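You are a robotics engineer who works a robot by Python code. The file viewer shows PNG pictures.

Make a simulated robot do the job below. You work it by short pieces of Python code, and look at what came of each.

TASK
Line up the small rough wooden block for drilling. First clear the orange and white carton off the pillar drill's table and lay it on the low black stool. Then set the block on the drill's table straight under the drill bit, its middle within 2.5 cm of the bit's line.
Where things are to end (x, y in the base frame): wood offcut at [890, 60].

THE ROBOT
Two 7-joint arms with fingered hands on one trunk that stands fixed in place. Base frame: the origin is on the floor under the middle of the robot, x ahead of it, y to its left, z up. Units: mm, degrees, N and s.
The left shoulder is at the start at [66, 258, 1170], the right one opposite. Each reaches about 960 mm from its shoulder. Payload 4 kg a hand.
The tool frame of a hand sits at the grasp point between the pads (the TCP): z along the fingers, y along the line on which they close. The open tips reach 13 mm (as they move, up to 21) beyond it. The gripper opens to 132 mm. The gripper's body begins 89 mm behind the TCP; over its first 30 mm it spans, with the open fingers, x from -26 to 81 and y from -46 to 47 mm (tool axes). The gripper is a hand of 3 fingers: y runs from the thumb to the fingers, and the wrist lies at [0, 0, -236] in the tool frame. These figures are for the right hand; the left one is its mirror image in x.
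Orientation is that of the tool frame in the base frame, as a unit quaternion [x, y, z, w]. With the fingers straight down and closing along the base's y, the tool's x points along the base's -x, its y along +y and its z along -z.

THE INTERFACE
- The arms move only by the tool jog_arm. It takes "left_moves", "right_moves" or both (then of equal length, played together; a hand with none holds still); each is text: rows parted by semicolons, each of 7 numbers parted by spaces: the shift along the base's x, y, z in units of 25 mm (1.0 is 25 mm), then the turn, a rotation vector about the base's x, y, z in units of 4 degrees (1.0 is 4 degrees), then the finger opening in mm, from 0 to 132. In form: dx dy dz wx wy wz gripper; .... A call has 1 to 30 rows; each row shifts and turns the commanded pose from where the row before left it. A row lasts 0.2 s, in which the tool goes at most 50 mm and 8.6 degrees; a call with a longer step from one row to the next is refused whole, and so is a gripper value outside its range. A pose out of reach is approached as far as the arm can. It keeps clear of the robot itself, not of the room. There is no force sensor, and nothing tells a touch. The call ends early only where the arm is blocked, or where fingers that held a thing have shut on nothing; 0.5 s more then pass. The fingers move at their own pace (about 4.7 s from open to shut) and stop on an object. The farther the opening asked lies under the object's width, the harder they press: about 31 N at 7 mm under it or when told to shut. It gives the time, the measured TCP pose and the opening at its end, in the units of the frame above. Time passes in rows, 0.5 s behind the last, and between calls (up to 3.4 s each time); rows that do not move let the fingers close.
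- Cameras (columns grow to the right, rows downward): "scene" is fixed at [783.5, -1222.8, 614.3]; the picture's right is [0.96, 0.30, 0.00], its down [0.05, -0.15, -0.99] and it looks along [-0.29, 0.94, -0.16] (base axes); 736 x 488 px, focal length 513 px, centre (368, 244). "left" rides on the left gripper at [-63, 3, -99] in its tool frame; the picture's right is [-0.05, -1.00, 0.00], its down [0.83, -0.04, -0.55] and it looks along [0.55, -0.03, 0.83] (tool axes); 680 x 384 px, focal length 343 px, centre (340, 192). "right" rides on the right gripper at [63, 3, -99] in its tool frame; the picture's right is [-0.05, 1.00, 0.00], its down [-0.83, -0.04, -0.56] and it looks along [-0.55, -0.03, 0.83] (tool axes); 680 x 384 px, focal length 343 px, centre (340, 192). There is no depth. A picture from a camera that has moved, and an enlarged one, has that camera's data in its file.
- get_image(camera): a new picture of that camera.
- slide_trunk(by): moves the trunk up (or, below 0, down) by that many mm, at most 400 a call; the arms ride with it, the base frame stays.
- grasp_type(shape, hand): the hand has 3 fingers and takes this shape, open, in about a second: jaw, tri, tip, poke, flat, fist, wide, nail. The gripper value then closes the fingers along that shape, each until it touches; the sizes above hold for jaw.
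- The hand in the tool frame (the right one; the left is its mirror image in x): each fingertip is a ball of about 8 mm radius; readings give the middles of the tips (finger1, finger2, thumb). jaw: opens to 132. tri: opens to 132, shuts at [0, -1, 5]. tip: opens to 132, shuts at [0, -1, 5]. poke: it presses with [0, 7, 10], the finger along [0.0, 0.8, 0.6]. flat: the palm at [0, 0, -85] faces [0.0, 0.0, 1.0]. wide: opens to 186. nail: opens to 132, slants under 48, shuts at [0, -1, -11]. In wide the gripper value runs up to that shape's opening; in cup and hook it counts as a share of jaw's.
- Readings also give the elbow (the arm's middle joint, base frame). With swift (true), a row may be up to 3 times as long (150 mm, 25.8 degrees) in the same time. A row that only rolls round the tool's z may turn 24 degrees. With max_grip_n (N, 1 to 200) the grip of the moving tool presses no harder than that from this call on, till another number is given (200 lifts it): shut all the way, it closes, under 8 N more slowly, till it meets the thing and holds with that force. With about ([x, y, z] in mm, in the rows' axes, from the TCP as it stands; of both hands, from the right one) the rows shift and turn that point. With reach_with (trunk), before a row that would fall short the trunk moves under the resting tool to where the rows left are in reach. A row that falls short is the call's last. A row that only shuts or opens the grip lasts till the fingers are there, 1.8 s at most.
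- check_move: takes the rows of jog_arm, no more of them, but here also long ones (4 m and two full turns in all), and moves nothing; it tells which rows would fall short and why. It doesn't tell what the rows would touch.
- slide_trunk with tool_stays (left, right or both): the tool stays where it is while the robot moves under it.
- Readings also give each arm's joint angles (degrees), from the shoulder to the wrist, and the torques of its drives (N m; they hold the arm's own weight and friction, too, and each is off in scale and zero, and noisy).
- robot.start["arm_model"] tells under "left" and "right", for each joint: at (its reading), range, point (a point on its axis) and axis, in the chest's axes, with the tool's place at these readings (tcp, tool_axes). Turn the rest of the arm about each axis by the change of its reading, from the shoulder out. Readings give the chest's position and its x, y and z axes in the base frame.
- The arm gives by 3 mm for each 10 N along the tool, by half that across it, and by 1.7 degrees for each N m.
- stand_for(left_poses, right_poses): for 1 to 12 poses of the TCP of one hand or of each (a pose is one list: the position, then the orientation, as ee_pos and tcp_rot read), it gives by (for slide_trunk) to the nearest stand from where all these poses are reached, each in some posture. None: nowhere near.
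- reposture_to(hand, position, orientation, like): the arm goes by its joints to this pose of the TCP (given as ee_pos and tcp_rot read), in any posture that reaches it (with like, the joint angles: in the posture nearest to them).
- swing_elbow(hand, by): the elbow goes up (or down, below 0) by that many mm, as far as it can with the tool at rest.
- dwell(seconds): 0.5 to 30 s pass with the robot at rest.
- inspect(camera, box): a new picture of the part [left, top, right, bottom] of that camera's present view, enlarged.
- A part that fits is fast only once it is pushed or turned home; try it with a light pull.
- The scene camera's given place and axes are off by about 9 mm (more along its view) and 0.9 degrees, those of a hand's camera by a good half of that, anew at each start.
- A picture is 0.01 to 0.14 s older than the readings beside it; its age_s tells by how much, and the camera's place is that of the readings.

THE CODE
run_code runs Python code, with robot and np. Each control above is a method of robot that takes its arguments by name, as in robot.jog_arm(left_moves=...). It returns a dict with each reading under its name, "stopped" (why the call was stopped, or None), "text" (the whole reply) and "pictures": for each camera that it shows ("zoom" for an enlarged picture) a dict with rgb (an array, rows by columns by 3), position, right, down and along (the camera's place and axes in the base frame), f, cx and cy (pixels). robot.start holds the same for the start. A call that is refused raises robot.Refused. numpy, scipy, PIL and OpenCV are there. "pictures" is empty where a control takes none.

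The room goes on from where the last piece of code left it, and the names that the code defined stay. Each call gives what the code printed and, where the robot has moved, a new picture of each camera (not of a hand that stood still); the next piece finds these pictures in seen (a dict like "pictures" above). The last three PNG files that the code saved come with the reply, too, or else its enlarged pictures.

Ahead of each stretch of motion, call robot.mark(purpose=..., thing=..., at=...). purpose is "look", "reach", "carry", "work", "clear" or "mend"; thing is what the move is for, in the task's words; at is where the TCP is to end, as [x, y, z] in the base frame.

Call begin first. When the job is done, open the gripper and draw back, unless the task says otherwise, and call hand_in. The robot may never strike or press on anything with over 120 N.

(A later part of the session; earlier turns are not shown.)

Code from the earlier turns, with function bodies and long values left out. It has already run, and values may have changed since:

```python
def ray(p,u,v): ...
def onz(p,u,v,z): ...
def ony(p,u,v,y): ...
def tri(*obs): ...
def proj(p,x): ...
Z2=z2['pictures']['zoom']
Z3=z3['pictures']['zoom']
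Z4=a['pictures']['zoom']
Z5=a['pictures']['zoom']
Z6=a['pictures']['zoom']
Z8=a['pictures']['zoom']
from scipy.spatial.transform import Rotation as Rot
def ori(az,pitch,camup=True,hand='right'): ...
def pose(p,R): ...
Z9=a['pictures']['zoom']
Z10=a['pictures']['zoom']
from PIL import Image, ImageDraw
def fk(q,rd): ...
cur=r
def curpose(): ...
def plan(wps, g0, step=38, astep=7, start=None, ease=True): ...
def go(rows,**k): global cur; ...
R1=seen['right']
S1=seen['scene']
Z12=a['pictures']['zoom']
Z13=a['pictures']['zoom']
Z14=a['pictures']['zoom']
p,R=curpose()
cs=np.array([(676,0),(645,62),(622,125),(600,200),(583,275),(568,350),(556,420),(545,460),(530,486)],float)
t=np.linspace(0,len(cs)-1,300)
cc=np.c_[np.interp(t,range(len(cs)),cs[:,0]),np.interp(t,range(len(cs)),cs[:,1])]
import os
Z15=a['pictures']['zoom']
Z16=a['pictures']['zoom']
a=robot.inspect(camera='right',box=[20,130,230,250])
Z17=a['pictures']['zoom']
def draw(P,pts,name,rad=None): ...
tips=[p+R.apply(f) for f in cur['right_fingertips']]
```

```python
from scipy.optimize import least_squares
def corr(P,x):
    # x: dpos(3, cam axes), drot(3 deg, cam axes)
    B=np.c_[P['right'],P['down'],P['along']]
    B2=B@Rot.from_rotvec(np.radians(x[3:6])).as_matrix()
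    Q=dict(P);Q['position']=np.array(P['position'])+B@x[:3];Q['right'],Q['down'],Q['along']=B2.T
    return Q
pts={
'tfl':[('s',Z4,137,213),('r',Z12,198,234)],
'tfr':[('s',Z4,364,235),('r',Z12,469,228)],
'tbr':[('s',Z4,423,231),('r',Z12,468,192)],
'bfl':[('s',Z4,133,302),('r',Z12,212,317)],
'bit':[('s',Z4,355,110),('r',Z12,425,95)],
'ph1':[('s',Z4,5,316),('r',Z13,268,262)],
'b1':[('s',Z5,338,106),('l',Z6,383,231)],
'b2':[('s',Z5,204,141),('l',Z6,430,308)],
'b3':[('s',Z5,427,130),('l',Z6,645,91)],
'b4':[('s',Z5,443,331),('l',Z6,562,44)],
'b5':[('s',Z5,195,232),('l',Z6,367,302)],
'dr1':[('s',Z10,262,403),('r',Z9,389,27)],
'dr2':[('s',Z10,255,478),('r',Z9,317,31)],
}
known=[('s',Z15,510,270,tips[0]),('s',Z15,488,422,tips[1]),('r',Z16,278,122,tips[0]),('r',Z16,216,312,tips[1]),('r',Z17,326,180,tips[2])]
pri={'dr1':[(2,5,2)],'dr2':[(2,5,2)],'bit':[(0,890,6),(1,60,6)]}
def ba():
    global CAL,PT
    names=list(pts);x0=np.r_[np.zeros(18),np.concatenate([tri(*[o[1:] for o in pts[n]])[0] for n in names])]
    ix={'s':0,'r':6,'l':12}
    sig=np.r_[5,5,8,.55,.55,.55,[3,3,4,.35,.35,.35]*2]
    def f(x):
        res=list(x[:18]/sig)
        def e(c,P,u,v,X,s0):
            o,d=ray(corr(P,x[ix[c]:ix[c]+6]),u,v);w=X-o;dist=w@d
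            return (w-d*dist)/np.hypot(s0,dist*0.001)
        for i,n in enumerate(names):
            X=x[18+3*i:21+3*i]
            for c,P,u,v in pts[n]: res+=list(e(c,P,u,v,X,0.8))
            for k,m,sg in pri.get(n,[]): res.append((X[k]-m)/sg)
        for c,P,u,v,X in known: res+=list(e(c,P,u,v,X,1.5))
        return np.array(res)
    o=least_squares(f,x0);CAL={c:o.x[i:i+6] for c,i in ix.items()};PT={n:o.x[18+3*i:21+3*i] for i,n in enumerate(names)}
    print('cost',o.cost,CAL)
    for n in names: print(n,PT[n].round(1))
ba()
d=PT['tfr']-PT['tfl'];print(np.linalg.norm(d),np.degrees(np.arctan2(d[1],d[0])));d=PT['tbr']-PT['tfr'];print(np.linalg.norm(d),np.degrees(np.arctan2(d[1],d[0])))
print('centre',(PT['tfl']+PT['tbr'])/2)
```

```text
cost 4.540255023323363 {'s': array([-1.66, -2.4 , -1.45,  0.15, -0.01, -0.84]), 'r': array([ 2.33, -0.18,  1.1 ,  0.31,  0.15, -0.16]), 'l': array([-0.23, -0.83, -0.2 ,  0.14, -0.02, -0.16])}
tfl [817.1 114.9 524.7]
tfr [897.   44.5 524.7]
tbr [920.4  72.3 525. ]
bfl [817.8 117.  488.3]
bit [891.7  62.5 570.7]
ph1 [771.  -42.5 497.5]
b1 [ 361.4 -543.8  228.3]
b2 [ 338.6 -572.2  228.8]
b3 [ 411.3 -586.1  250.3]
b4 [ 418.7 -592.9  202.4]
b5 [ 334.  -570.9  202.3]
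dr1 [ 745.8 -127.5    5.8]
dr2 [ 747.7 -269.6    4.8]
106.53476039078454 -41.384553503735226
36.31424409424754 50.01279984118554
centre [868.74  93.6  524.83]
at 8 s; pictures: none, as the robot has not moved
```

```python
def cS(P): return corr(P,CAL['s'])
def cR(P): return corr(P,CAL['r'])
def cL(P): return corr(P,CAL['l'])
C0=np.array([868.7,93.6,0]);fa=np.array([np.cos(np.radians(49)),np.sin(np.radians(49)),0]);la=np.array([-fa[1],fa[0],0])
def fl(x): return np.array([(x-C0)@fa,(x-C0)@la,x[2]]).round(1)
for q in [(135,0),(139,80),(142,160),(138,240),(125,290)]:
    res=[tri((cS(Z14),*c),(cR(Z12),*q)) for c in cc]
    e=np.array([x[1][0] for x in res]);i=e.argmin();print(q,cc[i].round(),res[i],fl(res[i][0]))
p1,Rr1=curpose()
def tool_on_x(P,u,v,x):
    o,d=ray(cR(P),u,v);o=Rr1.inv().apply(o-p1);d=Rr1.inv().apply(d);return (o+d*(x-o[0])/d[0]).round(1)
print('thumb discs',tool_on_x(R1,73,199,10),tool_on_x(R1,38,281,11))
print('thumb disc edges',tool_on_x(R1,37,213,10),tool_on_x(R1,111,188,10),tool_on_x(R1,92,260,11))
print('thumb inner',[tool_on_x(R1,u,v,0) for u,v in [(143,187),(133,220),(128,245),(121,285),(128,345),(135,380)]])
print('finger discs',tool_on_x(R1,598,146,22),tool_on_x(R1,648,226,23))
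print('finger inner',[tool_on_x(R1,u,v,12) for u,v in [(531,140),(545,172),(554,190),(568,245),(556,290),(562,380)]])
a=robot.inspect(camera='scene',box=[490,60,610,260]);Z18=a['pictures']['zoom']
```

```text
(135, 0) [575. 314.] (array([777.1,  45.5, 623.2]), [0.1, 0.1]) [-96.4  37.6 623.2]
(139, 80) [567. 356.] (array([774.4,  46.8, 603.1]), [0.2, 0.2]) [-97.2  40.5 603.1]
(142, 160) [559. 405.] (array([772. ,  50.9, 579.9]), [0.1, 0.1]) [-95.7  45.  579.9]
(138, 240) [546. 456.] (array([767.5,  56.3, 554.5]), [0.0, 0.0]) [-94.5  51.9 554.5]
(125, 290) [530. 486.] (array([760.5,  58.5, 539.3]), [0.4, 0.4]) [-97.5  58.6 539.3]
thumb discs [ 10.  -73.9 -17.8] [ 11.  -59.6 -50. ]
thumb disc edges [ 10.  -79.8 -24.1] [ 10.  -65.7 -12.6] [ 11.  -51.7 -44.4]
thumb inner [array([  0. , -67.6,   3.6]), array([  0. , -61.4, -15.6]), array([  0. , -57. , -27.2]), array([  0. , -51.1, -41.8]), array([ -0. , -41. , -57.9]), array([  0. , -35.9, -65.1])]
finger discs [ 22.   67.4 -22.1] [ 23.   55.7 -53.9]
finger inner [array([12. , 65.2,  3.1]), array([ 12. ,  59.7, -17.1]), array([ 12. ,  57.5, -26. ]), array([ 12. ,  50. , -46.2]), array([ 12. ,  41.6, -57.6]), array([ 12. ,  34.2, -73.4])]
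at 8 s; pictures: 114_zoom.png
```

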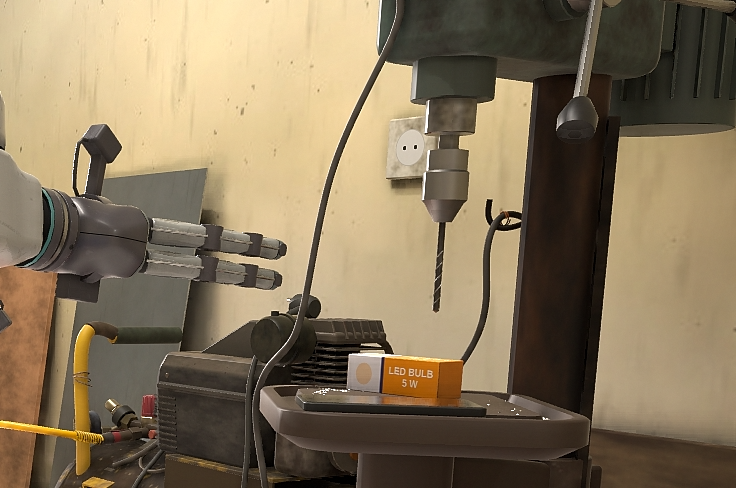

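```python
a=robot.inspect(camera='scene',box=[345,100,485,193]);Z19=a['pictures']['zoom']
def tool_on_y(P,u,v,y):
    o,d=ray(cS(P),u,v);o=Rr1.inv().apply(o-p1);d=Rr1.inv().apply(d);return (o+d*(y-o[1])/d[1]).round(1)
for n,q in [('box fl',(143,410)),('box bl',(62,400)),('box tl',(66,352)),('cam front',(192,98)),('cam top',(160,53)),('cam low',(172,130)),('flange bottom',(50,348)),('palm front',(250,245))]:
    print(n,tool_on_y(Z14,*q,0),tool_on_y(Z14,*q,15))
print('wrist bottom',tool_on_y(S1,380,170,0),tool_on_y(S1,410,168,0))
for n,q in [('rim near',(375,360)),('rim left',(75,175)),('rim mid',(200,265)),('rim right',(630,150)),('inner left',(130,160)),('inner right',(562,145))]:
    print(n,fl(onz(cR(Z13),*q,490)))
for q in [(268,262),(374,325),(562,186),(457,147)]: print('phone',fl(onz(cR(Z13),*q,497.5)))
```

```text
box fl [-44.7   0.  -99.4] [ -45.9   15.  -113.4]
box bl [ -46.1    0.  -140.6] [ -47.3   15.  -153.7]
box tl [ -28.5    0.  -141.7] [ -30.    15.  -154.8]
cam front [ 73.9   0.  -95.7] [  70.2   15.  -109.8]
cam top [  86.8    0.  -114.9] [  82.8   15.  -128.6]
cam low [  60.4    0.  -103.7] [  57.    15.  -117.6]
flange bottom [ -28.1    0.  -149.7] [ -29.6   15.  -162.7]
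palm front [ 25.2   0.  -54.8] [ 22.5  15.  -69.8]
wrist bottom [ -38.2    0.  -238.4] [ -25.5    0.  -173.4]
rim near [-220.9  -63.2  490. ]
rim left [-73.6 104.7 490. ]
rim mid [-158.4   17.9  490. ]
rim right [ -54.2 -207.7  490. ]
inner left [-57.3  76.8 490. ]
inner right [ -47.3 -172.   490. ]
phone [-166.2  -15.7  497.5]
phone [-208.5  -62.8  497.5]
phone [-103.9 -158.7  497.5]
phone [ -61.7 -110.8  497.5]
at 8 s; pictures: 115_zoom.png
```

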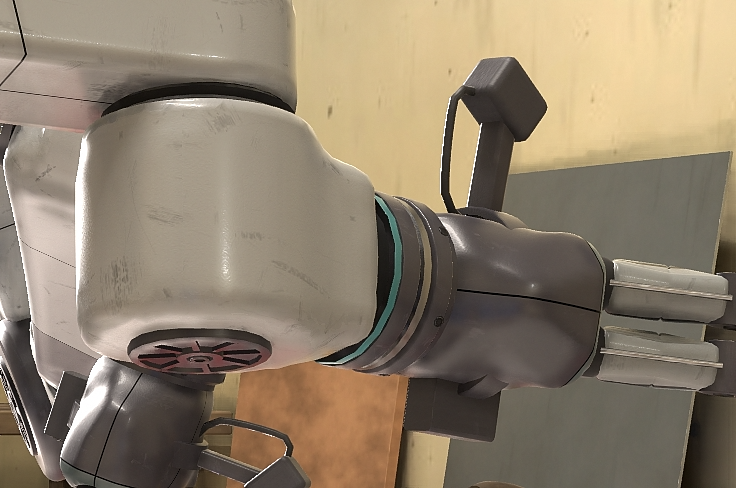

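```python
def W(f,l,z): return C0+fa*f+la*l+np.array([0,0,z])
def seg(a,b,n=8): return np.linspace(np.array(a,float),np.array(b,float),n)
cable=np.vstack([seg(W(*a),W(*b)) for a,b in zip([(-80,35,700),(-96,37.6,623),(-97,40.5,603),(-96,45,580),(-94.5,52,554),(-96,59,539),(-95,80,515)],[(-96,37.6,623),(-97,40.5,603),(-96,45,580),(-94.5,52,554),(-96,59,539),(-95,80,515),(-90,100,480)])])
def handpts(w):
    base=np.array([31.5,-89]);J=np.array([[57.5,-52],[71.5,-20],[74.5,4.5]])
    th=np.arcsin(43/103)-np.arcsin(((w/2+8.5)-31.5)/103)
    M=np.array([[np.cos(th),-np.sin(th)],[np.sin(th),np.cos(th)]]);J=(J-base)@M.T+base
    out=[]
    for x,sg in ((12,1),(-12,1),(0,-1)):
        ch=[(x,sg*y,z,r_) for (y,z),r_ in zip([base,*J],(12,11,10.5,8))]
        for a,b in zip(ch,ch[1:]): out.append(seg(a,b))
    for x in (-14,0,14):
        for y in (-34,-17,0,17,34): out.append(seg((x,y,-88,12),(x,y*.85,-135,12)))
    out.append(seg((0,0,-150,35),(0,0,-236,48)));out.append(seg((72,3,-112,20),(25,3,-125,10)))
    for y in (-12,12): out.append(seg((-41,y,-108,5),(-41,y,-150,5)))
    return np.vstack(out)
bitp=seg([891.7,62.5,572],[891.7,62.5,660],20);chuck=seg([891.7,62.5,675],[891.7,62.5,760],10)
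def boxd(X,c,ax,h):
    q=np.abs((X-c)@ax)-h;return np.linalg.norm(np.maximum(q,0),axis=1)+np.minimum(q.max(1),0)
def clear(p,R,w):
    H=handpts(w);X=p+R.apply(H[:,:3]);r_=H[:,3]
    dd=lambda Q:(np.linalg.norm(X[:,None]-Q[None],axis=2).min(1)-r_).min()
    return dict(cable=round(dd(cable)-3.7),bit=round(dd(bitp)-4),chuck=round(dd(chuck)-22),carton=round((boxd(X,W(0,0,506.5),np.c_[fa,la,[0,0,1]],np.array([18,53.3,18.2]))-r_).min()),table=round((X[:,2]-r_).min()-488.3))
def bythumb(f,l,z,az,pi,w=132):
    R=ori(az,pi);return (W(f,l,z)-R.apply([0,-75,4]),R,w)
w1=bythumb(-105,15,548,63,24);w2=bythumb(-42,66,524,62,26);w3=bythumb(-13,74,512.5,55,26)
print(w1[0],w2[0],w3[0],fl(w3[0]))
rows=plan([w1,w2,w3],132,step=14)
for p,R in zip(*plan.last): print(fl(p),clear(p,R,132))
print(robot.check_move(right_moves=rows)['text'])
```

```text
[853.66 -13.11 549.63] [855.87  66.82 525.75] [863.7   86.37 514.25] [ -8.7  -1.  514.3]
[-330.8  -46.3  614.4] {'cable': 223, 'bit': 310, 'chuck': 296, 'carton': 314, 'table': 95}
[-322.7  -50.   612.7] {'cable': 215, 'bit': 303, 'chuck': 289, 'carton': 306, 'table': 94}
[-306.6  -57.1  609.2] {'cable': 201, 'bit': 289, 'chuck': 276, 'carton': 292, 'table': 92}
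[-290.6  -63.4  605.7] {'cable': 186, 'bit': 275, 'chuck': 263, 'carton': 277, 'table': 91}
[-274.8  -69.   602.2] {'cable': 172, 'bit': 261, 'chuck': 250, 'carton': 263, 'table': 89}
[-259.1  -73.8  598.6] {'cable': 159, 'bit': 245, 'chuck': 238, 'carton': 247, 'table': 87}
[-243.7  -77.8  595. ] {'cable': 146, 'bit': 230, 'chuck': 226, 'carton': 232, 'table': 86}
[-228.5  -81.   591.3] {'cable': 134, 'bit': 216, 'chuck': 213, 'carton': 217, 'table': 83}
[-213.6  -83.4  587.7] {'cable': 122, 'bit': 201, 'chuck': 201, 'carton': 203, 'table': 79}
[-199.  -85.  584.] {'cable': 110, 'bit': 187, 'chuck': 190, 'carton': 189, 'table': 75}
[-184.9  -85.7  580.2] {'cable': 99, 'bit': 174, 'chuck': 180, 'carton': 175, 'table': 72}
[-171.1  -85.6  576.5] {'cable': 89, 'bit': 161, 'chuck': 170, 'carton': 161, 'table': 68}
[-157.9  -84.5  572.7] {'cable': 79, 'bit': 149, 'chuck': 162, 'carton': 148, 'table': 64}
[-145.1  -82.6  568.9] {'cable': 69, 'bit': 138, 'chuck': 155, 'carton': 136, 'table': 60}
[-132.8  -79.7  565. ] {'cable': 60, 'bit': 127, 'chuck': 148, 'carton': 124, 'table': 56}
[-121.2  -75.8  561.2] {'cable': 51, 'bit': 118, 'chuck': 144, 'carton': 112, 'table': 52}
[-110.2  -71.   557.3] {'cable': 43, 'bit': 110, 'chuck': 138, 'carton': 101, 'table': 48}
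[-99.8 -65.2 553.4] {'cable': 35, 'bit': 104, 'chuck': 129, 'carton': 91, 'table': 44}
[-90.1 -58.4 549.5] {'cable': 27, 'bit': 95, 'chuck': 116, 'carton': 81, 'table': 40}
[-80.3 -50.5 545.7] {'cable': 19, 'bit': 84, 'chuck': 104, 'carton': 70, 'table': 37}
[-69.7 -41.7 542.1] {'cable': 13, 'bit': 73, 'chuck': 92, 'carton': 59, 'table': 33}
[-58.8 -32.4 538.3] {'cable': 6, 'bit': 62, 'chuck': 80, 'carton': 47, 'table': 29}
[-47.7 -23.2 534.3] {'cable': 4, 'bit': 52, 'chuck': 69, 'carton': 36, 'table': 25}
[-37.  -14.4 529.9] {'cable': 3, 'bit': 44, 'chuck': 59, 'carton': 25, 'table': 21}
[-26.8  -6.6 524.7] {'cable': 2, 'bit': 37, 'chuck': 52, 'carton': 17, 'table': 16}
[-14.9  -2.4 518. ] {'cable': 7, 'bit': 34, 'chuck': 47, 'carton': 11, 'table': 9}
[ -8.7  -1.  514.3] {'cable': 8, 'bit': 33, 'chuck': 45, 'carton': 9, 'table': 5}
every row is in reach
right fingertips at the last pose, as now bent (base frame): [[928.0, 53.0, 525.0], [922.0, 45.0, 503.0], [803.0, 134.0, 514.0]]
at 8 s; pictures: scene
```

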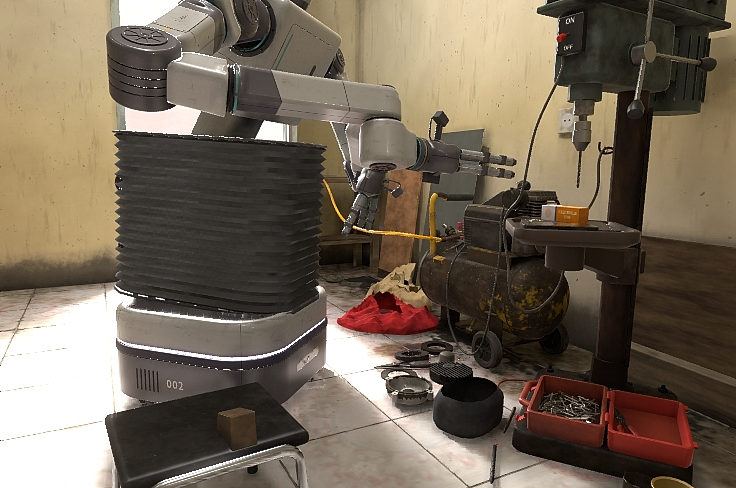

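```python
def test(wps,g0=132,show=False,**k):
    rows=plan(wps,g0,**k);gs=[float(x.split()[-1]) for x in rows.split(';')]
    cl=[clear(p,R,g) for p,R,g in zip(plan.last[0][1:],plan.last[1][1:],gs)]
    if show:
        for p,c_ in zip(plan.last[0][1:],cl): print(fl(p),c_)
    print({k:min(c_[k] for c_ in cl) for k in cl[0]})
    return rows
for az in (66,70):
  for w in (132,124):
    for pi in (22,26):
      for azf in (55,58):
        print(az,w,pi,azf,end=' ')
        rows=test([bythumb(-110,5,540,az,pi,w),bythumb(-42,58,522,az,pi,w),bythumb(-22,72,515,(az+azf)/2,pi,w),bythumb(-14,73,512.5,azf,pi,w)],step=10,astep=2)
rows=plan([bythumb(-110,5,540,70,23),bythumb(-42,58,522,70,23),bythumb(-22,72,515,64,23),bythumb(-14,73,512.5,57,23)],132)
print(robot.check_move(right_moves=rows)['text'])
```

```text
66 132 22 55 {'cable': 10, 'bit': 34, 'chuck': 51, 'carton': 9, 'table': 5}
66 132 22 58 {'cable': 13, 'bit': 33, 'chuck': 49, 'carton': 8, 'table': 5}
66 132 26 55 {'cable': 9, 'bit': 32, 'chuck': 42, 'carton': 9, 'table': 5}
66 132 26 58 {'cable': 12, 'bit': 30, 'chuck': 40, 'carton': 8, 'table': 5}
66 124 22 55 {'cable': 11, 'bit': 33, 'chuck': 51, 'carton': 5, 'table': 4}
66 124 22 58 {'cable': 15, 'bit': 31, 'chuck': 49, 'carton': 4, 'table': 4}
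66 124 26 55 {'cable': 9, 'bit': 30, 'chuck': 42, 'carton': 5, 'table': 4}
66 124 26 58 {'cable': 13, 'bit': 29, 'chuck': 40, 'carton': 4, 'table': 4}
70 132 22 55 {'cable': 10, 'bit': 32, 'chuck': 47, 'carton': 9, 'table': 5}
70 132 22 58 {'cable': 14, 'bit': 31, 'chuck': 45, 'carton': 8, 'table': 5}
70 132 26 55 {'cable': 9, 'bit': 29, 'chuck': 38, 'carton': 9, 'table': 5}
70 132 26 58 {'cable': 13, 'bit': 28, 'chuck': 37, 'carton': 8, 'table': 5}
70 124 22 55 {'cable': 11, 'bit': 31, 'chuck': 47, 'carton': 5, 'table': 4}
70 124 22 58 {'cable': 15, 'bit': 29, 'chuck': 45, 'carton': 4, 'table': 4}
70 124 26 55 {'cable': 9, 'bit': 28, 'chuck': 38, 'carton': 5, 'table': 4}
70 124 26 58 {'cable': 13, 'bit': 27, 'chuck': 37, 'carton': 4, 'table': 4}
every row is in reach
right fingertips at the last pose, as now bent (base frame): [[931.0, 56.0, 525.0], [926.0, 48.0, 503.0], [803.0, 133.0, 514.0]]
at 8 s; pictures: scene
```

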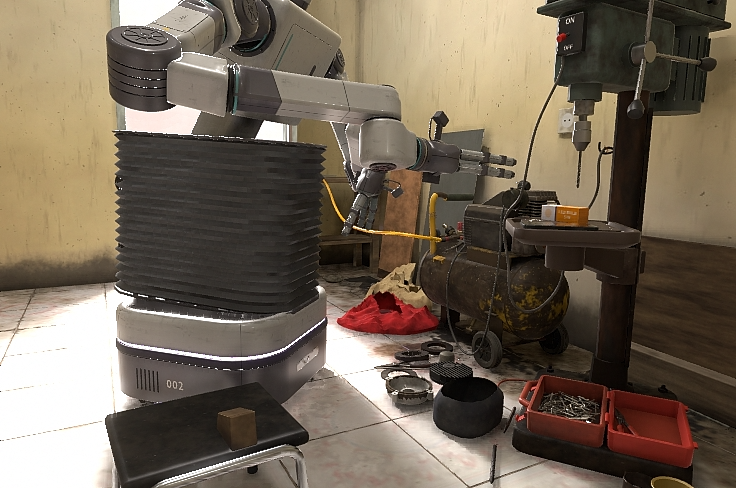

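```python
w1=bythumb(-110,5,545,67,24)
rows=test([w1],step=35)
robot.mark(purpose='reach',thing='orange and white carton',at=[865,88,514])
c=go(rows)
```

```text
{'cable': 39, 'bit': 99, 'chuck': 119, 'carton': 86, 'table': 38}
stopped None
time_s: 10.4
right_ee_pos: [858.8, -18.3, 548.1]
right_tcp_rot: [0.7, 0.461, 0.454, -0.301]
right_width: 132.0
right_shape: jaw
right_fingertips: [[11.8, 74.3, 4.7], [-11.7, 73.4, 5.3], [-0.3, -75.1, 4.0]]
right_joint angles: [82.8, 26.5, -61.8, 71.2, 106.7, -35.6, 31.9]
right_joint torques: [21.5, 0.69, 8.73, 5.13, -0.19, 0.38, -0.06]
right_elbow: [436.4, -386.9, 734.3]
right joints allow a turn about the tool's z of: [170.0, -200.0]
trunk travel left (down, up): [-5.0, 457.0]
chest position: [145.9, -0.3, 933.8]
chest axes: [[0.861, 0.0004, -0.5085], [-0.0001, 1.0, 0.0007], [0.5085, -0.0005, 0.861]]
at 10 s; pictures: scene, right
```

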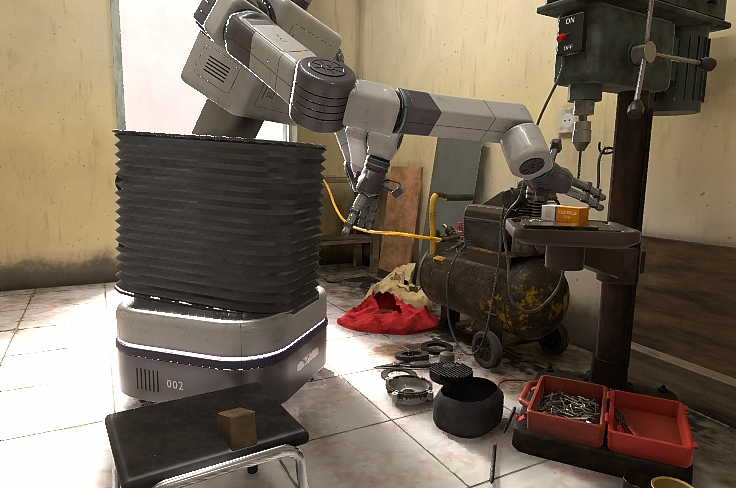

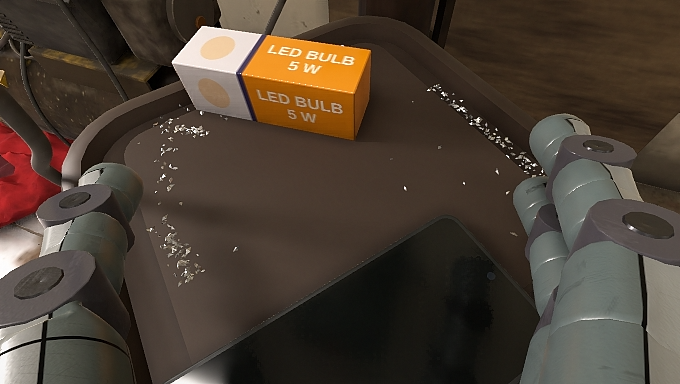

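```python
R2=seen['right']
a=robot.inspect(camera='right',box=[150,10,400,151]);Z20=a['pictures']['zoom']
a=robot.inspect(camera='scene',box=[510,160,630,240]);Z21=a['pictures']['zoom']
p,R=curpose();tips2=[p+R.apply(f) for f in cur['right_fingertips']]
draw(cR(Z20),[PT[k] for k in ('tfl','tfr','tbr','bfl')],'a.png')
draw(cS(Z21),tips2,'b.png',8)
draw(cR(R2),cable[::2],'c.png')
```

```text
at 10 s; pictures: a.png, b.png, c.png
```

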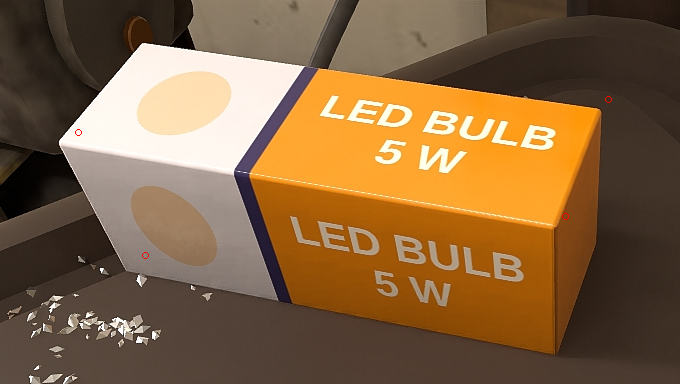

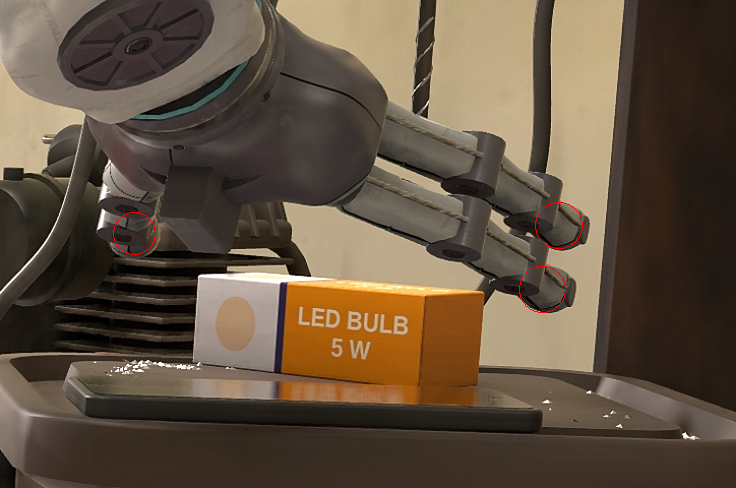

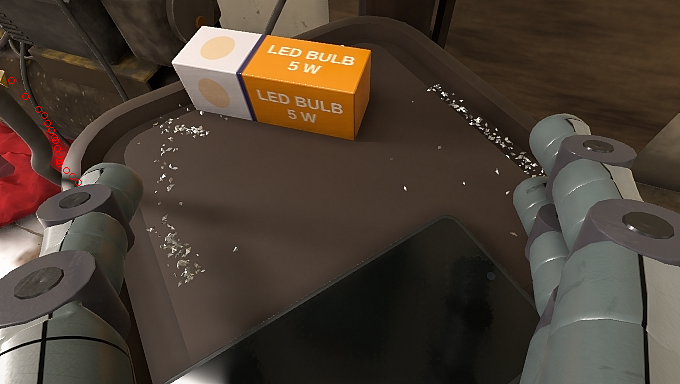

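```python
pts['tfl'].append(('r',Z20,59,143));pts['tfr'].append(('r',Z20,556,228));pts['tbr'].append(('r',Z20,601,108));pts['bfl'].append(('r',Z20,127,271))
pts['bfr']=[('r',Z12,468,312),('r',Z20,557,355)];pts['tbl']=[('r',Z12,213,198),('r',Z20,141,43)]
known+= [('s',Z21,561,226,tips2[0]),('s',Z21,545,291,tips2[1])]
ba()
for k in ('tfl','tfr','tbr','tbl','bfl','bfr','bit'): print(k,fl(PT[k]))
for q in [(135,0),(139,80),(142,160),(138,240),(125,290)]:
    res=[tri((cS(Z14),*c),(cR(Z12),*q)) for c in cc]
    e=np.array([x[1][0] for x in res]);i=e.argmin();print(q,res[i],fl(res[i][0]))
```

```text
cost 7.818507395885766 {'s': array([ 1.75, -0.7 , -2.68,  0.24, -0.24, -0.95]), 'r': array([ 3.34, -0.26,  2.14,  0.28,  0.16, -0.26]), 'l': array([-0.27, -0.99, -0.34,  0.17, -0.01, -0.19])}
tfl [814.6 107.9 526.8]
tfr [894.3  40.3 526. ]
tbr [917.5  67.9 526.2]
bfl [814.7 108.6 491.3]
bit [889.8  59.  571.3]
ph1 [770.3 -45.4 499. ]
b1 [ 362.  -544.4  227.3]
b2 [ 339.2 -572.9  227.6]
b3 [ 412.1 -586.6  249.4]
b4 [ 419.5 -593.4  201.4]
b5 [ 334.6 -571.5  201.1]
dr1 [ 745.5 -127.1    6.3]
dr2 [ 747.9 -268.9    5. ]
bfr [893.4  39.5 492.2]
tbl [837.  134.6 527.4]
tfl [-24.7  50.2 526.8]
tfr [-23.4 -54.3 526. ]
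tbr [ 12.7 -53.7 526.2]
tbl [ 10.1  50.8 527.4]
bfl [-24.2  50.6 491.3]
bfr [-24.7 -54.1 492.2]
bit [-12.3 -38.6 571.3]
(135, 0) (array([775.3,  39.1, 623.9]), [0.2, 0.2]) [-102.4   34.7  623.9]
(139, 80) (array([772.8,  41.2, 603.5]), [0.1, 0.1]) [-102.5   38.   603.5]
(142, 160) (array([770.4,  44.7, 581. ]), [0.1, 0.1]) [-101.4   42.1  581. ]
(138, 240) (array([765.9,  49.8, 556.3]), [0.0, 0.0]) [-100.5   48.8  556.3]
(125, 290) (array([759.1,  52.6, 540.8]), [0.0, 0.0]) [-102.8   55.8  540.8]
at 10 s; pictures: none, as the robot has not moved
```

```python
C0=C0+fa*-6.3+la*-1.8
cable=cable+fa*-6+la*-3
bitp=seg([890,59,573],[890,59,660],20);chuck=seg([890,59,675],[890,59,760],10)
TZ=491.3
def clear(p,R,w):
    H=handpts(w);X=p+R.apply(H[:,:3]);r_=H[:,3]
    dd=lambda Q:(np.linalg.norm(X[:,None]-Q[None],axis=2).min(1)-r_).min()
    return dict(cable=round(dd(cable)-3.7),bit=round(dd(bitp)-4),chuck=round(dd(chuck)-22),carton=round((boxd(X,W(0,0,509),np.c_[fa,la,[0,0,1]],np.array([17.7,52.3,17.6]))-r_).min()),table=round((X[:,2]-r_).min()-TZ))
wps=[bythumb(-42,58,525,67,24),bythumb(-22,72,517.5,62,24),bythumb(-14,74,514,56,24)]
rows=test(wps,step=16,astep=4,show=True)
robot.mark(purpose='reach',thing='orange and white carton',at=[round(float(v)) for v in wps[-1][0]])
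c=go(rows)
a=robot.inspect(camera='scene',box=[500,160,620,240])
```

```text
[-77.3 -58.9 546.5] {'cable': 27, 'bit': 88, 'chuck': 107, 'carton': 73, 'table': 34}
[-63.2 -48.2 542.5] {'cable': 20, 'bit': 74, 'chuck': 91, 'carton': 58, 'table': 30}
[-49.5 -37.3 537.9] {'cable': 13, 'bit': 62, 'chuck': 76, 'carton': 44, 'table': 26}
[-36.1 -26.3 532.6] {'cable': 12, 'bit': 53, 'chuck': 63, 'carton': 30, 'table': 20}
[-23.2 -15.2 527. ] {'cable': 12, 'bit': 42, 'chuck': 51, 'carton': 17, 'table': 15}
[ -9.4  -2.6 520. ] {'cable': 12, 'bit': 32, 'chuck': 45, 'carton': 11, 'table': 8}
[ -8.4  -1.1 516.4] {'cable': 10, 'bit': 34, 'chuck': 48, 'carton': 11, 'table': 4}
[ -8.5  -0.9 515.6] {'cable': 9, 'bit': 35, 'chuck': 50, 'carton': 10, 'table': 4}
{'cable': 9, 'bit': 32, 'chuck': 45, 'carton': 10, 'table': 4}
stopped None
time_s: 13.0
right_ee_pos: [860.4, 81.5, 516.6]
right_tcp_rot: [0.74, 0.397, 0.48, -0.256]
right_width: 132.0
right_shape: jaw
right_fingertips: [[11.8, 74.3, 4.7], [-11.7, 73.4, 5.3], [-0.3, -75.1, 4.0]]
right_joint angles: [85.0, 17.2, -79.8, 69.9, 71.7, -12.1, 75.4]
right_joint torques: [20.42, -1.73, 8.93, 4.81, -0.92, 0.73, 0.0]
right_elbow: [447.3, -326.8, 725.7]
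right joints allow a turn about the tool's z of: [140.0, -360.0]
trunk travel left (down, up): [-5.0, 457.0]
chest position: [146.1, 0.1, 933.5]
chest axes: [[0.8608, 0.0001, -0.509], [0.0, 1.0, 0.0002], [0.509, -0.0002, 0.8608]]
at 13 s; pictures: scene, right, 125_zoom.png
```

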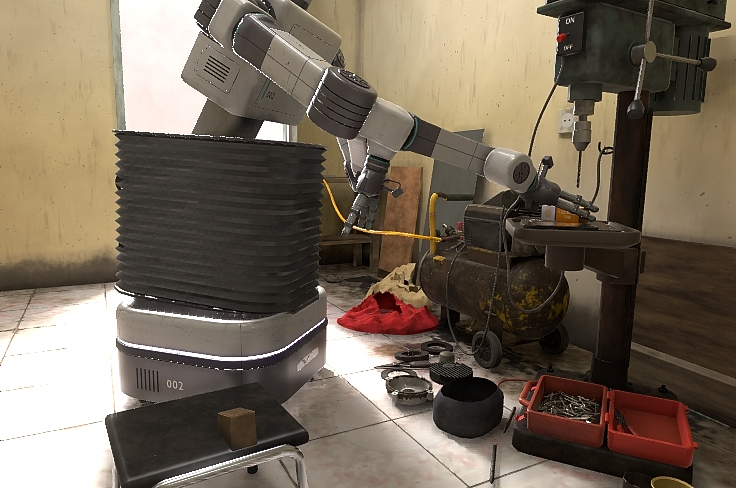

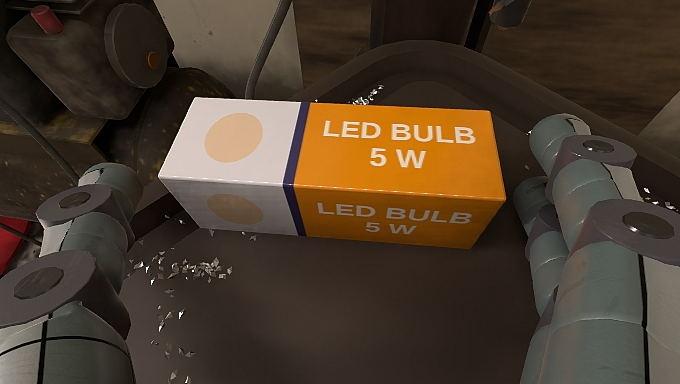

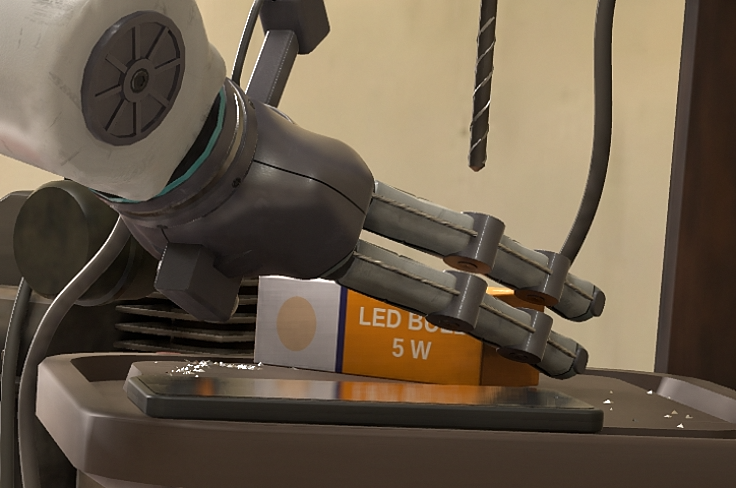

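```python
R3=seen['right']
print([fl(onz(cR(R3),*q,526.5)) for q in [(158,177),(506,200),(491,111),(195,98)]])
p,R=curpose();print([fl(p+R.apply(f)) for f in cur['right_fingertips']])
c=go('0 0 -0.04 0 0 0 122; 0 0 0 0 0 0 94; 0 0 0 0 0 0 94',max_grip_n=12)
a=robot.inspect(camera='scene',box=[500,160,620,240])
```

```text
[array([-18. ,  51.4, 526.5]), array([-17.4, -53.5, 526.5]), array([ 18.1, -53.6, 526.5]), array([ 17.5,  51.6, 526.5])]
[array([ 10.3, -72.4, 525.6]), array([  1.2, -72.7, 503.9]), array([-14.4,  75.1, 514.5])]
stopped None
time_s: 14.7
right_ee_pos: [860.7, 81.3, 514.8]
right_tcp_rot: [0.739, 0.397, 0.48, -0.257]
right_width: 99.0
right_shape: jaw
right_fingertips: [[13.0, 56.9, 5.4], [-11.7, 56.3, 4.8], [0.5, -60.2, 4.9]]
right_joint angles: [85.2, 17.1, -80.0, 69.6, 72.7, -11.9, 74.7]
right_joint torques: [19.91, -1.9, 8.66, 4.0, -0.98, 0.7, 0.0]
right_elbow: [452.0, -328.5, 725.7]
right joints allow a turn about the tool's z of: [140.0, -360.0]
trunk travel left (down, up): [-5.0, 457.0]
chest position: [146.1, 0.1, 933.5]
chest axes: [[0.8608, 0.0001, -0.509], [0.0, 1.0, 0.0002], [0.509, -0.0001, 0.8608]]
at 15 s; pictures: scene, right, 128_zoom.png
```

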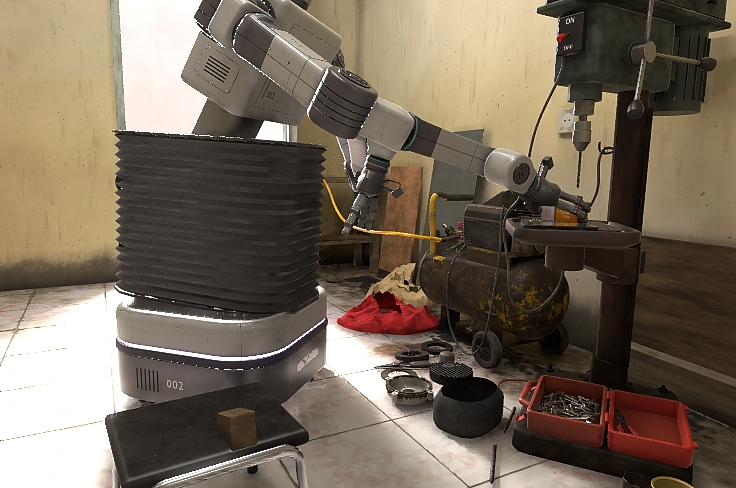

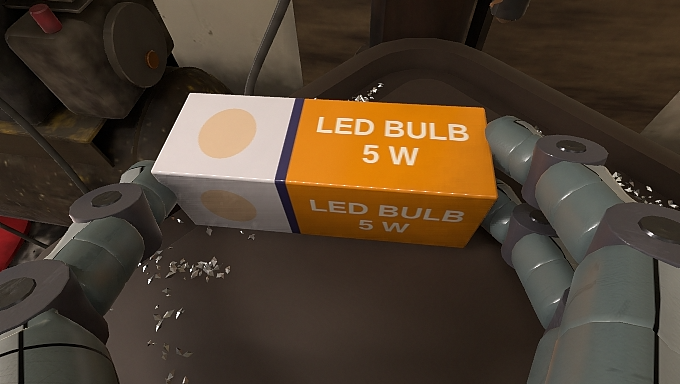

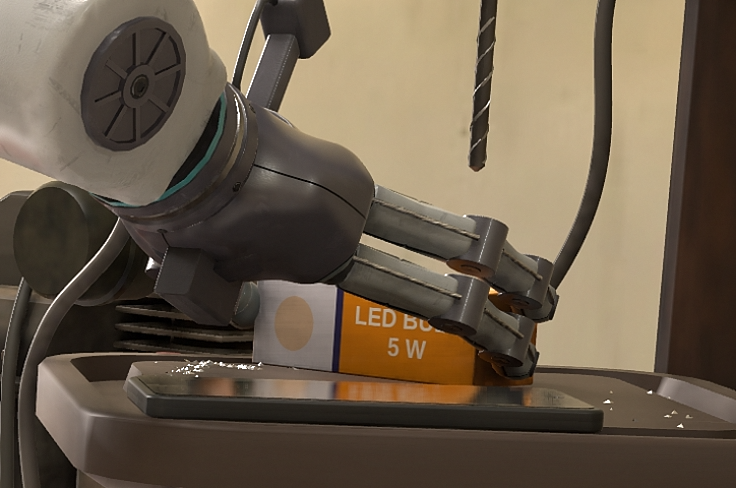

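```python
R4=seen['right'];pg,Rg=curpose()
cg=[onz(cR(R4),*q,526.5) for q in [(151,173),(498,197),(484,107),(190,93)]];print([fl(x) for x in cg])
wps=[(W(-12,-17,528),ori(58,24),132),(W(-42,-54,542),ori(58,24),132),(W(-110,-85,558),ori(55,24),132)]
test(wps,step=20,show=True)
rows=plan([(a,b,94) for a,b,_ in wps],94,step=22)
robot.mark(purpose='carry',thing='orange and white carton',at=[235,-565,225])
c=go(rows)
```

```text
[array([-16.3,  52.5, 526.5]), array([-16.5, -50.3, 526.5]), array([ 18.9, -50.5, 526.5]), array([ 19.4,  52.6, 526.5])]
[ -9.1  -8.7 522. ] {'cable': 13, 'bit': 37, 'chuck': 45, 'carton': 4, 'table': 10}
[-16.5 -24.3 531.7] {'cable': 19, 'bit': 49, 'chuck': 46, 'carton': -1, 'table': 20}
[-29.1 -40.8 537.6] {'cable': 25, 'bit': 67, 'chuck': 58, 'carton': 13, 'table': 25}
[-43.8 -55.6 542.6] {'cable': 30, 'bit': 67, 'chuck': 74, 'carton': 28, 'table': 31}
[-60.2 -67.  547.6] {'cable': 34, 'bit': 68, 'chuck': 92, 'carton': 44, 'table': 35}
[-78.6 -76.  552.1] {'cable': 40, 'bit': 77, 'chuck': 112, 'carton': 62, 'table': 40}
[-99.  -82.6 556.2] {'cable': 46, 'bit': 91, 'chuck': 128, 'carton': 82, 'table': 44}
[-110.  -85.  558.] {'cable': 50, 'bit': 100, 'chuck': 133, 'carton': 92, 'table': 46}
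{'cable': 13, 'bit': 37, 'chuck': 45, 'carton': -1, 'table': 10}
stopped None
time_s: 17.0
right_ee_pos: [857.9, -50.5, 558.1]
right_tcp_rot: [0.746, 0.387, 0.482, -0.25]
right_width: 98.5
right_shape: jaw
right_fingertips: [[13.0, 56.9, 5.4], [-11.7, 56.3, 4.8], [0.5, -60.2, 4.9]]
right_joint angles: [89.7, 36.7, -80.9, 85.2, 89.0, -13.9, 65.2]
right_joint torques: [20.3, 0.57, 10.82, 3.59, -0.72, 0.77, -0.03]
right_elbow: [426.3, -432.1, 771.9]
right joints allow a turn about the tool's z of: [160.0, -230.0]
trunk travel left (down, up): [-5.0, 457.0]
chest position: [146.1, -0.5, 933.5]
chest axes: [[0.8607, 0.0003, -0.509], [0.0001, 1.0, 0.0008], [0.509, -0.0007, 0.8607]]
at 17 s; pictures: scene, right
```

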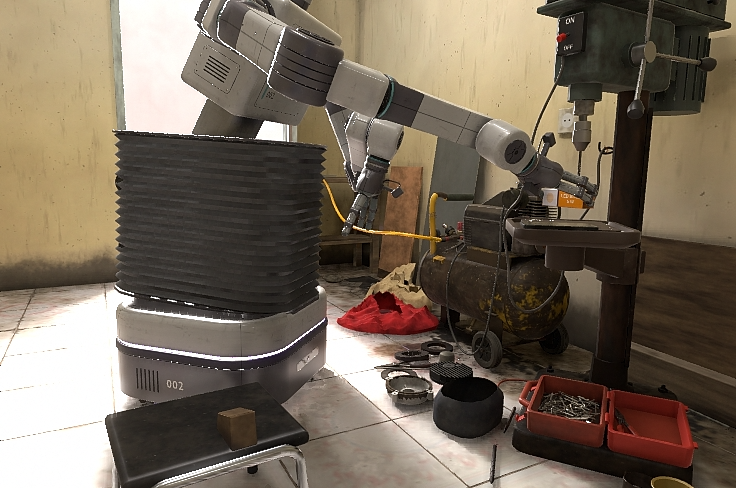

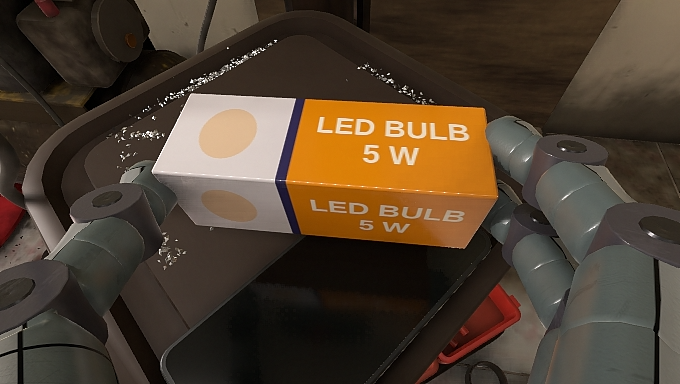

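```python
SZ=200.5
A_=onz(cL(Z3),339,169,195);B_=onz(cL(Z3),474,342,195);D_=onz(cR(Z8),335,88,195);print(A_,B_,D_,onz(cS(Z2),672,325,195),onz(cS(Z2),100,480,SZ))
va=(A_-B_)/np.linalg.norm(A_-B_);ua=np.array([va[1],-va[0],0]);SC=(B_+D_)/2;SC[2]=0
print(SC,np.degrees(np.arctan2(ua[1],ua[0])),np.linalg.norm(A_-B_),np.linalg.norm(A_-D_))
def uv(x): return np.array([(x-SC)@ua,(x-SC)@va,x[2]]).round(1)
def U(u,v,z): return SC+ua*u+va*v+np.array([0,0,z])
for k in ('b1','b2','b3','b4','b5'): print(k,uv(PT[k]))
put=U(-48,-62,SZ+23.5);print(put)
wps=[([790,-190,570],ori(44,24),94),([520,-480,450],ori(5,24),94),(put+[0,0,55],ori(-34,24),94)]
rows=plan(wps,94,step=42)
print(len(rows.split(';')))
for p,R in list(zip(*plan.last))[::2]: print(p.round(),(p+R.apply([0,0,-236])).round(),uv(p))
print(robot.check_move(right_moves=rows+'; 0 0 -2.3 0 0 0 94')['text'])
```

```text
[ 303.98 -379.6   195.  ] [ 130.65 -589.49  195.  ] [ 473.81 -524.22  195.  ] [ 476.87 -532.72  195.  ] [ 304.72 -736.71  200.5 ]
[ 302.23 -556.85    0.  ] -39.550435148046084 272.20589195005766 223.05683558034735
b1 [ 38.2  47.7 227.3]
b2 [ 38.7  11.2 227.6]
b3 [103.7  47.  249.4]
b4 [113.7  46.5 201.4]
b5 [ 34.3   9.3 201.1]
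[ 225.74 -574.09  224.  ]
22
[858. -50. 558.] [ 734. -226.  655.] [106.  744.3 558.1]
[ 832. -112.  567.] [ 694. -278.  663.] [125.1 679.8 566.6]
[ 791. -189.  570.] [ 636. -339.  666.] [142.3 595.2 570. ]
[ 743. -260.  562.] [ 568. -387.  658.] [150.9 509.3 561.8]
[ 688. -331.  540.] [ 497. -431.  636.] [154.2 419.9 539.7]
[ 629. -396.  509.] [ 426. -468.  605.] [150.  332.  508.9]
[ 567. -450.  475.] [ 355. -492.  571.] [136.3 250.6 474.5]
[ 503. -489.  441.] [ 287. -498.  537.] [111.2 179.9 441.2]
[ 434. -521.  404.] [ 220. -493.  500.] [ 78.7 112.1 404.4]
[ 362. -547.  362.] [ 156. -484.  458.] [ 39.8  45.3 362.4]
[ 285. -566.  316.] [  93. -469.  412.] [ -7.  -18.1 316. ]
[ 226. -574.  279.] [  47. -454.  375.] [-48. -62. 279.]
every row is in reach
right fingertips at the last pose, as now bent (base frame): [[201.0, -626.0, 231.0], [194.0, -620.0, 209.0], [264.0, -526.0, 219.0]]
at 17 s; pictures: scene
```

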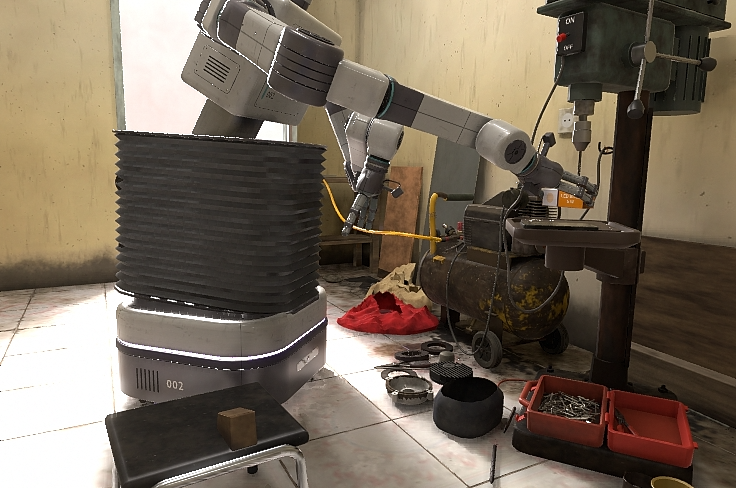

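```python
robot.mark(purpose='carry',thing='orange and white carton',at=[226,-574,224])
c=go(rows)
a=robot.inspect(camera='scene',box=[80,330,320,488]);Z22=a['pictures']['zoom']
```

```text
stopped None
time_s: 22.5
right_ee_pos: [226.1, -573.3, 279.4]
right_tcp_rot: [0.8, -0.249, 0.521, 0.163]
right_width: 97.9
right_shape: jaw
right_fingertips: [[13.0, 56.9, 5.4], [-11.7, 56.3, 4.8], [0.2, -61.0, 4.0]]
right_joint angles: [-20.4, -3.7, 24.3, 83.9, 15.7, 28.4, 97.6]
right_joint torques: [-8.73, 2.4, 4.8, 4.72, -0.45, 0.8, -0.03]
right_elbow: [-68.5, -248.8, 675.9]
right joints allow a turn about the tool's z of: [100.0, -40.0]
trunk travel left (down, up): [-5.0, 457.0]
chest position: [143.0, 0.0, 935.0]
chest axes: [[0.8623, 0.0005, -0.5064], [0.0, 1.0, 0.0009], [0.5064, -0.0008, 0.8623]]
at 23 s; pictures: scene, right, 135_zoom.png
```

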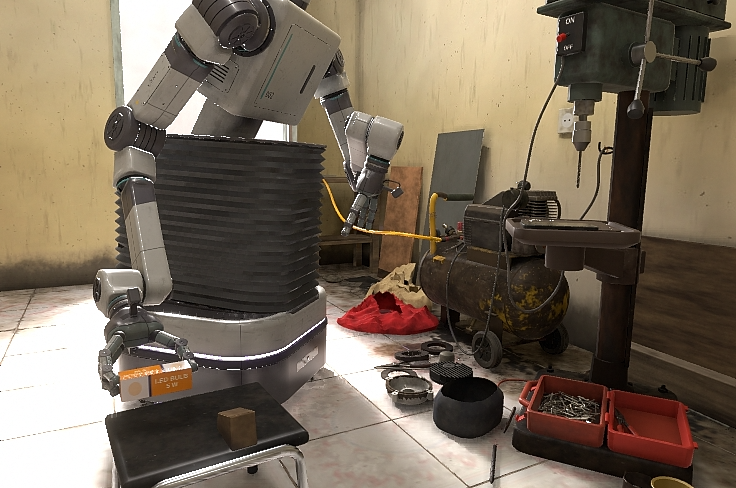

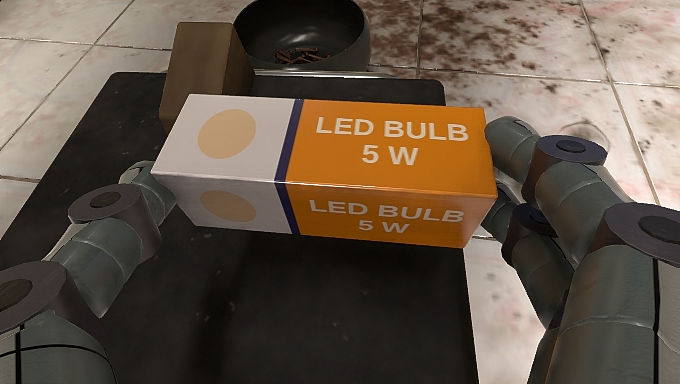

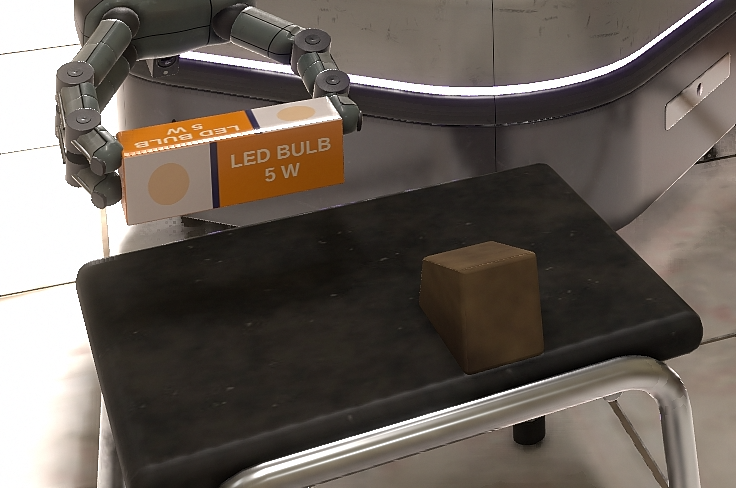

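```python
R5=seen['right']
a=robot.inspect(camera='right',box=[90,0,340,141]);Z23=a['pictures']['zoom']
p,R=curpose()
cgt=[Rg.inv().apply(x-pg) for x in cg]+[Rg.inv().apply(x-[0,0,35.2]-pg) for x in cg]
cn=[p+R.apply(x) for x in cgt];print([uv(x) for x in cn])
draw(cR(Z23),[PT[k] for k in ('b1','b2','b3','b4','b5')],'a.png')
draw(cS(Z22),cn+[np.r_[x[:2],SZ] for x in cn[:4]],'b.png')
print([uv(onz(cR(R5),*q,197)) for q in [(443,82),(464,250),(478,380),(110,73),(0,240)]])
```

```text
[array([-54. ,  -8.1, 291.1]), array([ -58.7, -110.9,  291.1]), array([ -23.4, -112.6,  291.2]), array([-18.4,  -9.5, 291.2]), array([-53.9,  -8.1, 255.9]), array([ -58.6, -110.9,  255.9]), array([ -23.2, -112.6,  256. ]), array([-18.2,  -9.5, 256. ])]
[array([ 104.2, -131.4,  197. ]), array([ -32.3, -130.1,  197. ]), array([ -94.6, -128.5,  197. ]), array([110.6, 136.9, 197. ]), array([-39.5, 137.2, 197. ])]
at 23 s; pictures: a.png, b.png
```

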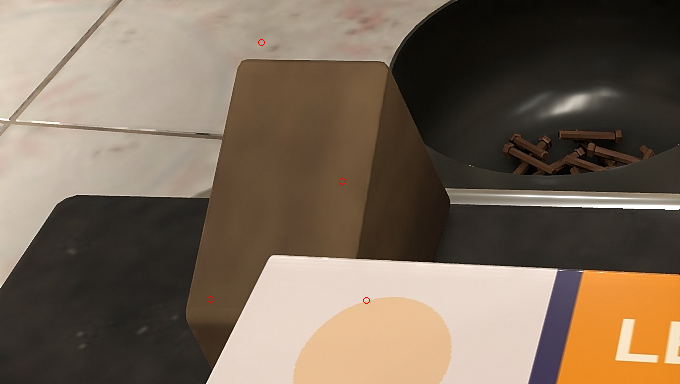

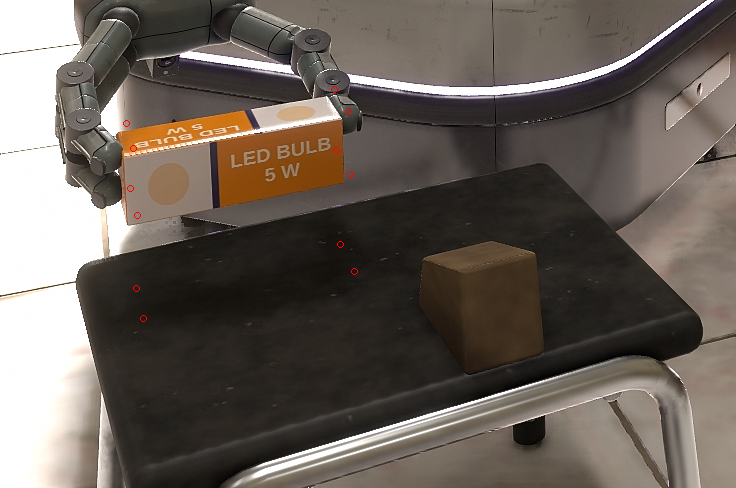

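```python
pts['b1'].append(('r',Z23,187,320));pts['b3'].append(('r',Z23,240,60))
pts['b6']=[('s',Z5,284,170),('r',Z23,388,63)]
pts['b7']=[('s',Z5,291,373),('r',Z23,451,205)]
pts['k1']=[('s',Z22,124,157),('r',R5,484,108)]
pts['k2']=[('s',Z22,342,119),('r',R5,190,94)]
pts['k3']=[('s',Z22,327,96),('r',R5,151,173)]
pts['k4']=[('s',Z22,117,132),('r',R5,498,197)]
for k,x in zip(('k3','k4','k1','k2'),cn[:4]): pri[k]=[(i,x[i],1.5) for i in range(3)]
ba()
for k in ('b1','b2','b3','b6','b4','b5','b7','k1','k2','k3','k4'): print(k,uv(PT[k]))
```

```text
cost 11.504058123387782 {'s': array([ 1.1 , -1.63,  2.45,  0.26, -0.13, -0.84]), 'r': array([ 2.63,  0.1 ,  1.4 ,  0.32,  0.29, -0.25]), 'l': array([-1.35, -0.93,  1.23,  0.09, -0.28, -0.26])}
tfl [814.3 107.3 527.3]
tfr [894.1  40.  526.4]
tbr [917.4  67.6 526.6]
bfl [814.5 108.  491.8]
bit [890.   59.  571.5]
ph1 [770.2 -45.6 499.2]
b1 [ 359.7 -537.5  227.2]
b2 [ 336.9 -565.8  227.5]
b3 [ 409.5 -579.4  249. ]
b4 [ 416.9 -586.3  201. ]
b5 [ 332.2 -564.5  201. ]
dr1 [ 744.7 -125.3    7.2]
dr2 [ 746.9 -267.3    6.2]
bfr [892.9  38.7 492.9]
tbl [836.6 133.5 528.1]
b6 [ 386.9 -607.4  248. ]
b7 [ 391.8 -614.   200.4]
k1 [ 212.1 -629.6  291. ]
k2 [ 281.7 -553.3  290.6]
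k3 [ 255.  -529.7  290.8]
k4 [ 186.1 -606.   291. ]
b1 [ 31.9  51.5 227.2]
b2 [ 32.4  15.2 227.5]
b3 [ 97.1  51.  249. ]
b6 [ 97.5  14.9 248. ]
b4 [107.1  50.3 201. ]
b5 [ 28.   13.2 201. ]
b7 [105.4  12.9 200.4]
k1 [ -23.2 -113.4  291. ]
k2 [-18.1 -10.4 290.6]
k3 [-53.7  -9.1 290.8]
k4 [ -58.3 -111.8  291. ]
at 23 s; pictures: none, as the robot has not moved
```

```python
p,R=curpose()
tgt=p+va*5+[0,0,-55.6]
rows=plan([(tgt+[0,0,8],R,94)],94,step=18)+'; 0 0 -0.2 0 0 0 94; 0 0 -0.12 0 0 0 94'
robot.mark(purpose='carry',thing='orange and white carton',at=[round(float(v)) for v in tgt])
c=go(rows)
a=robot.inspect(camera='scene',box=[90,370,270,488])
```

```text
stopped None
time_s: 24.1
right_ee_pos: [228.4, -570.9, 225.0]
right_tcp_rot: [0.8, -0.249, 0.521, 0.163]
right_width: 97.8
right_shape: jaw
right_fingertips: [[13.0, 56.9, 5.4], [-11.7, 56.3, 4.8], [0.2, -61.0, 4.0]]
right_joint angles: [-12.6, -0.2, 21.7, 69.2, 17.9, 35.1, 95.9]
right_joint torques: [-8.53, 2.57, 3.38, 3.22, -0.38, 0.4, -0.03]
right_elbow: [-36.7, -271.1, 645.0]
right joints allow a turn about the tool's z of: [100.0, -60.0]
trunk travel left (down, up): [-5.0, 457.0]
chest position: [143.0, 0.1, 935.0]
chest axes: [[0.8623, 0.0004, -0.5063], [0.0, 1.0, 0.0008], [0.5063, -0.0006, 0.8623]]
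at 24 s; pictures: scene, right, 139_zoom.png
```

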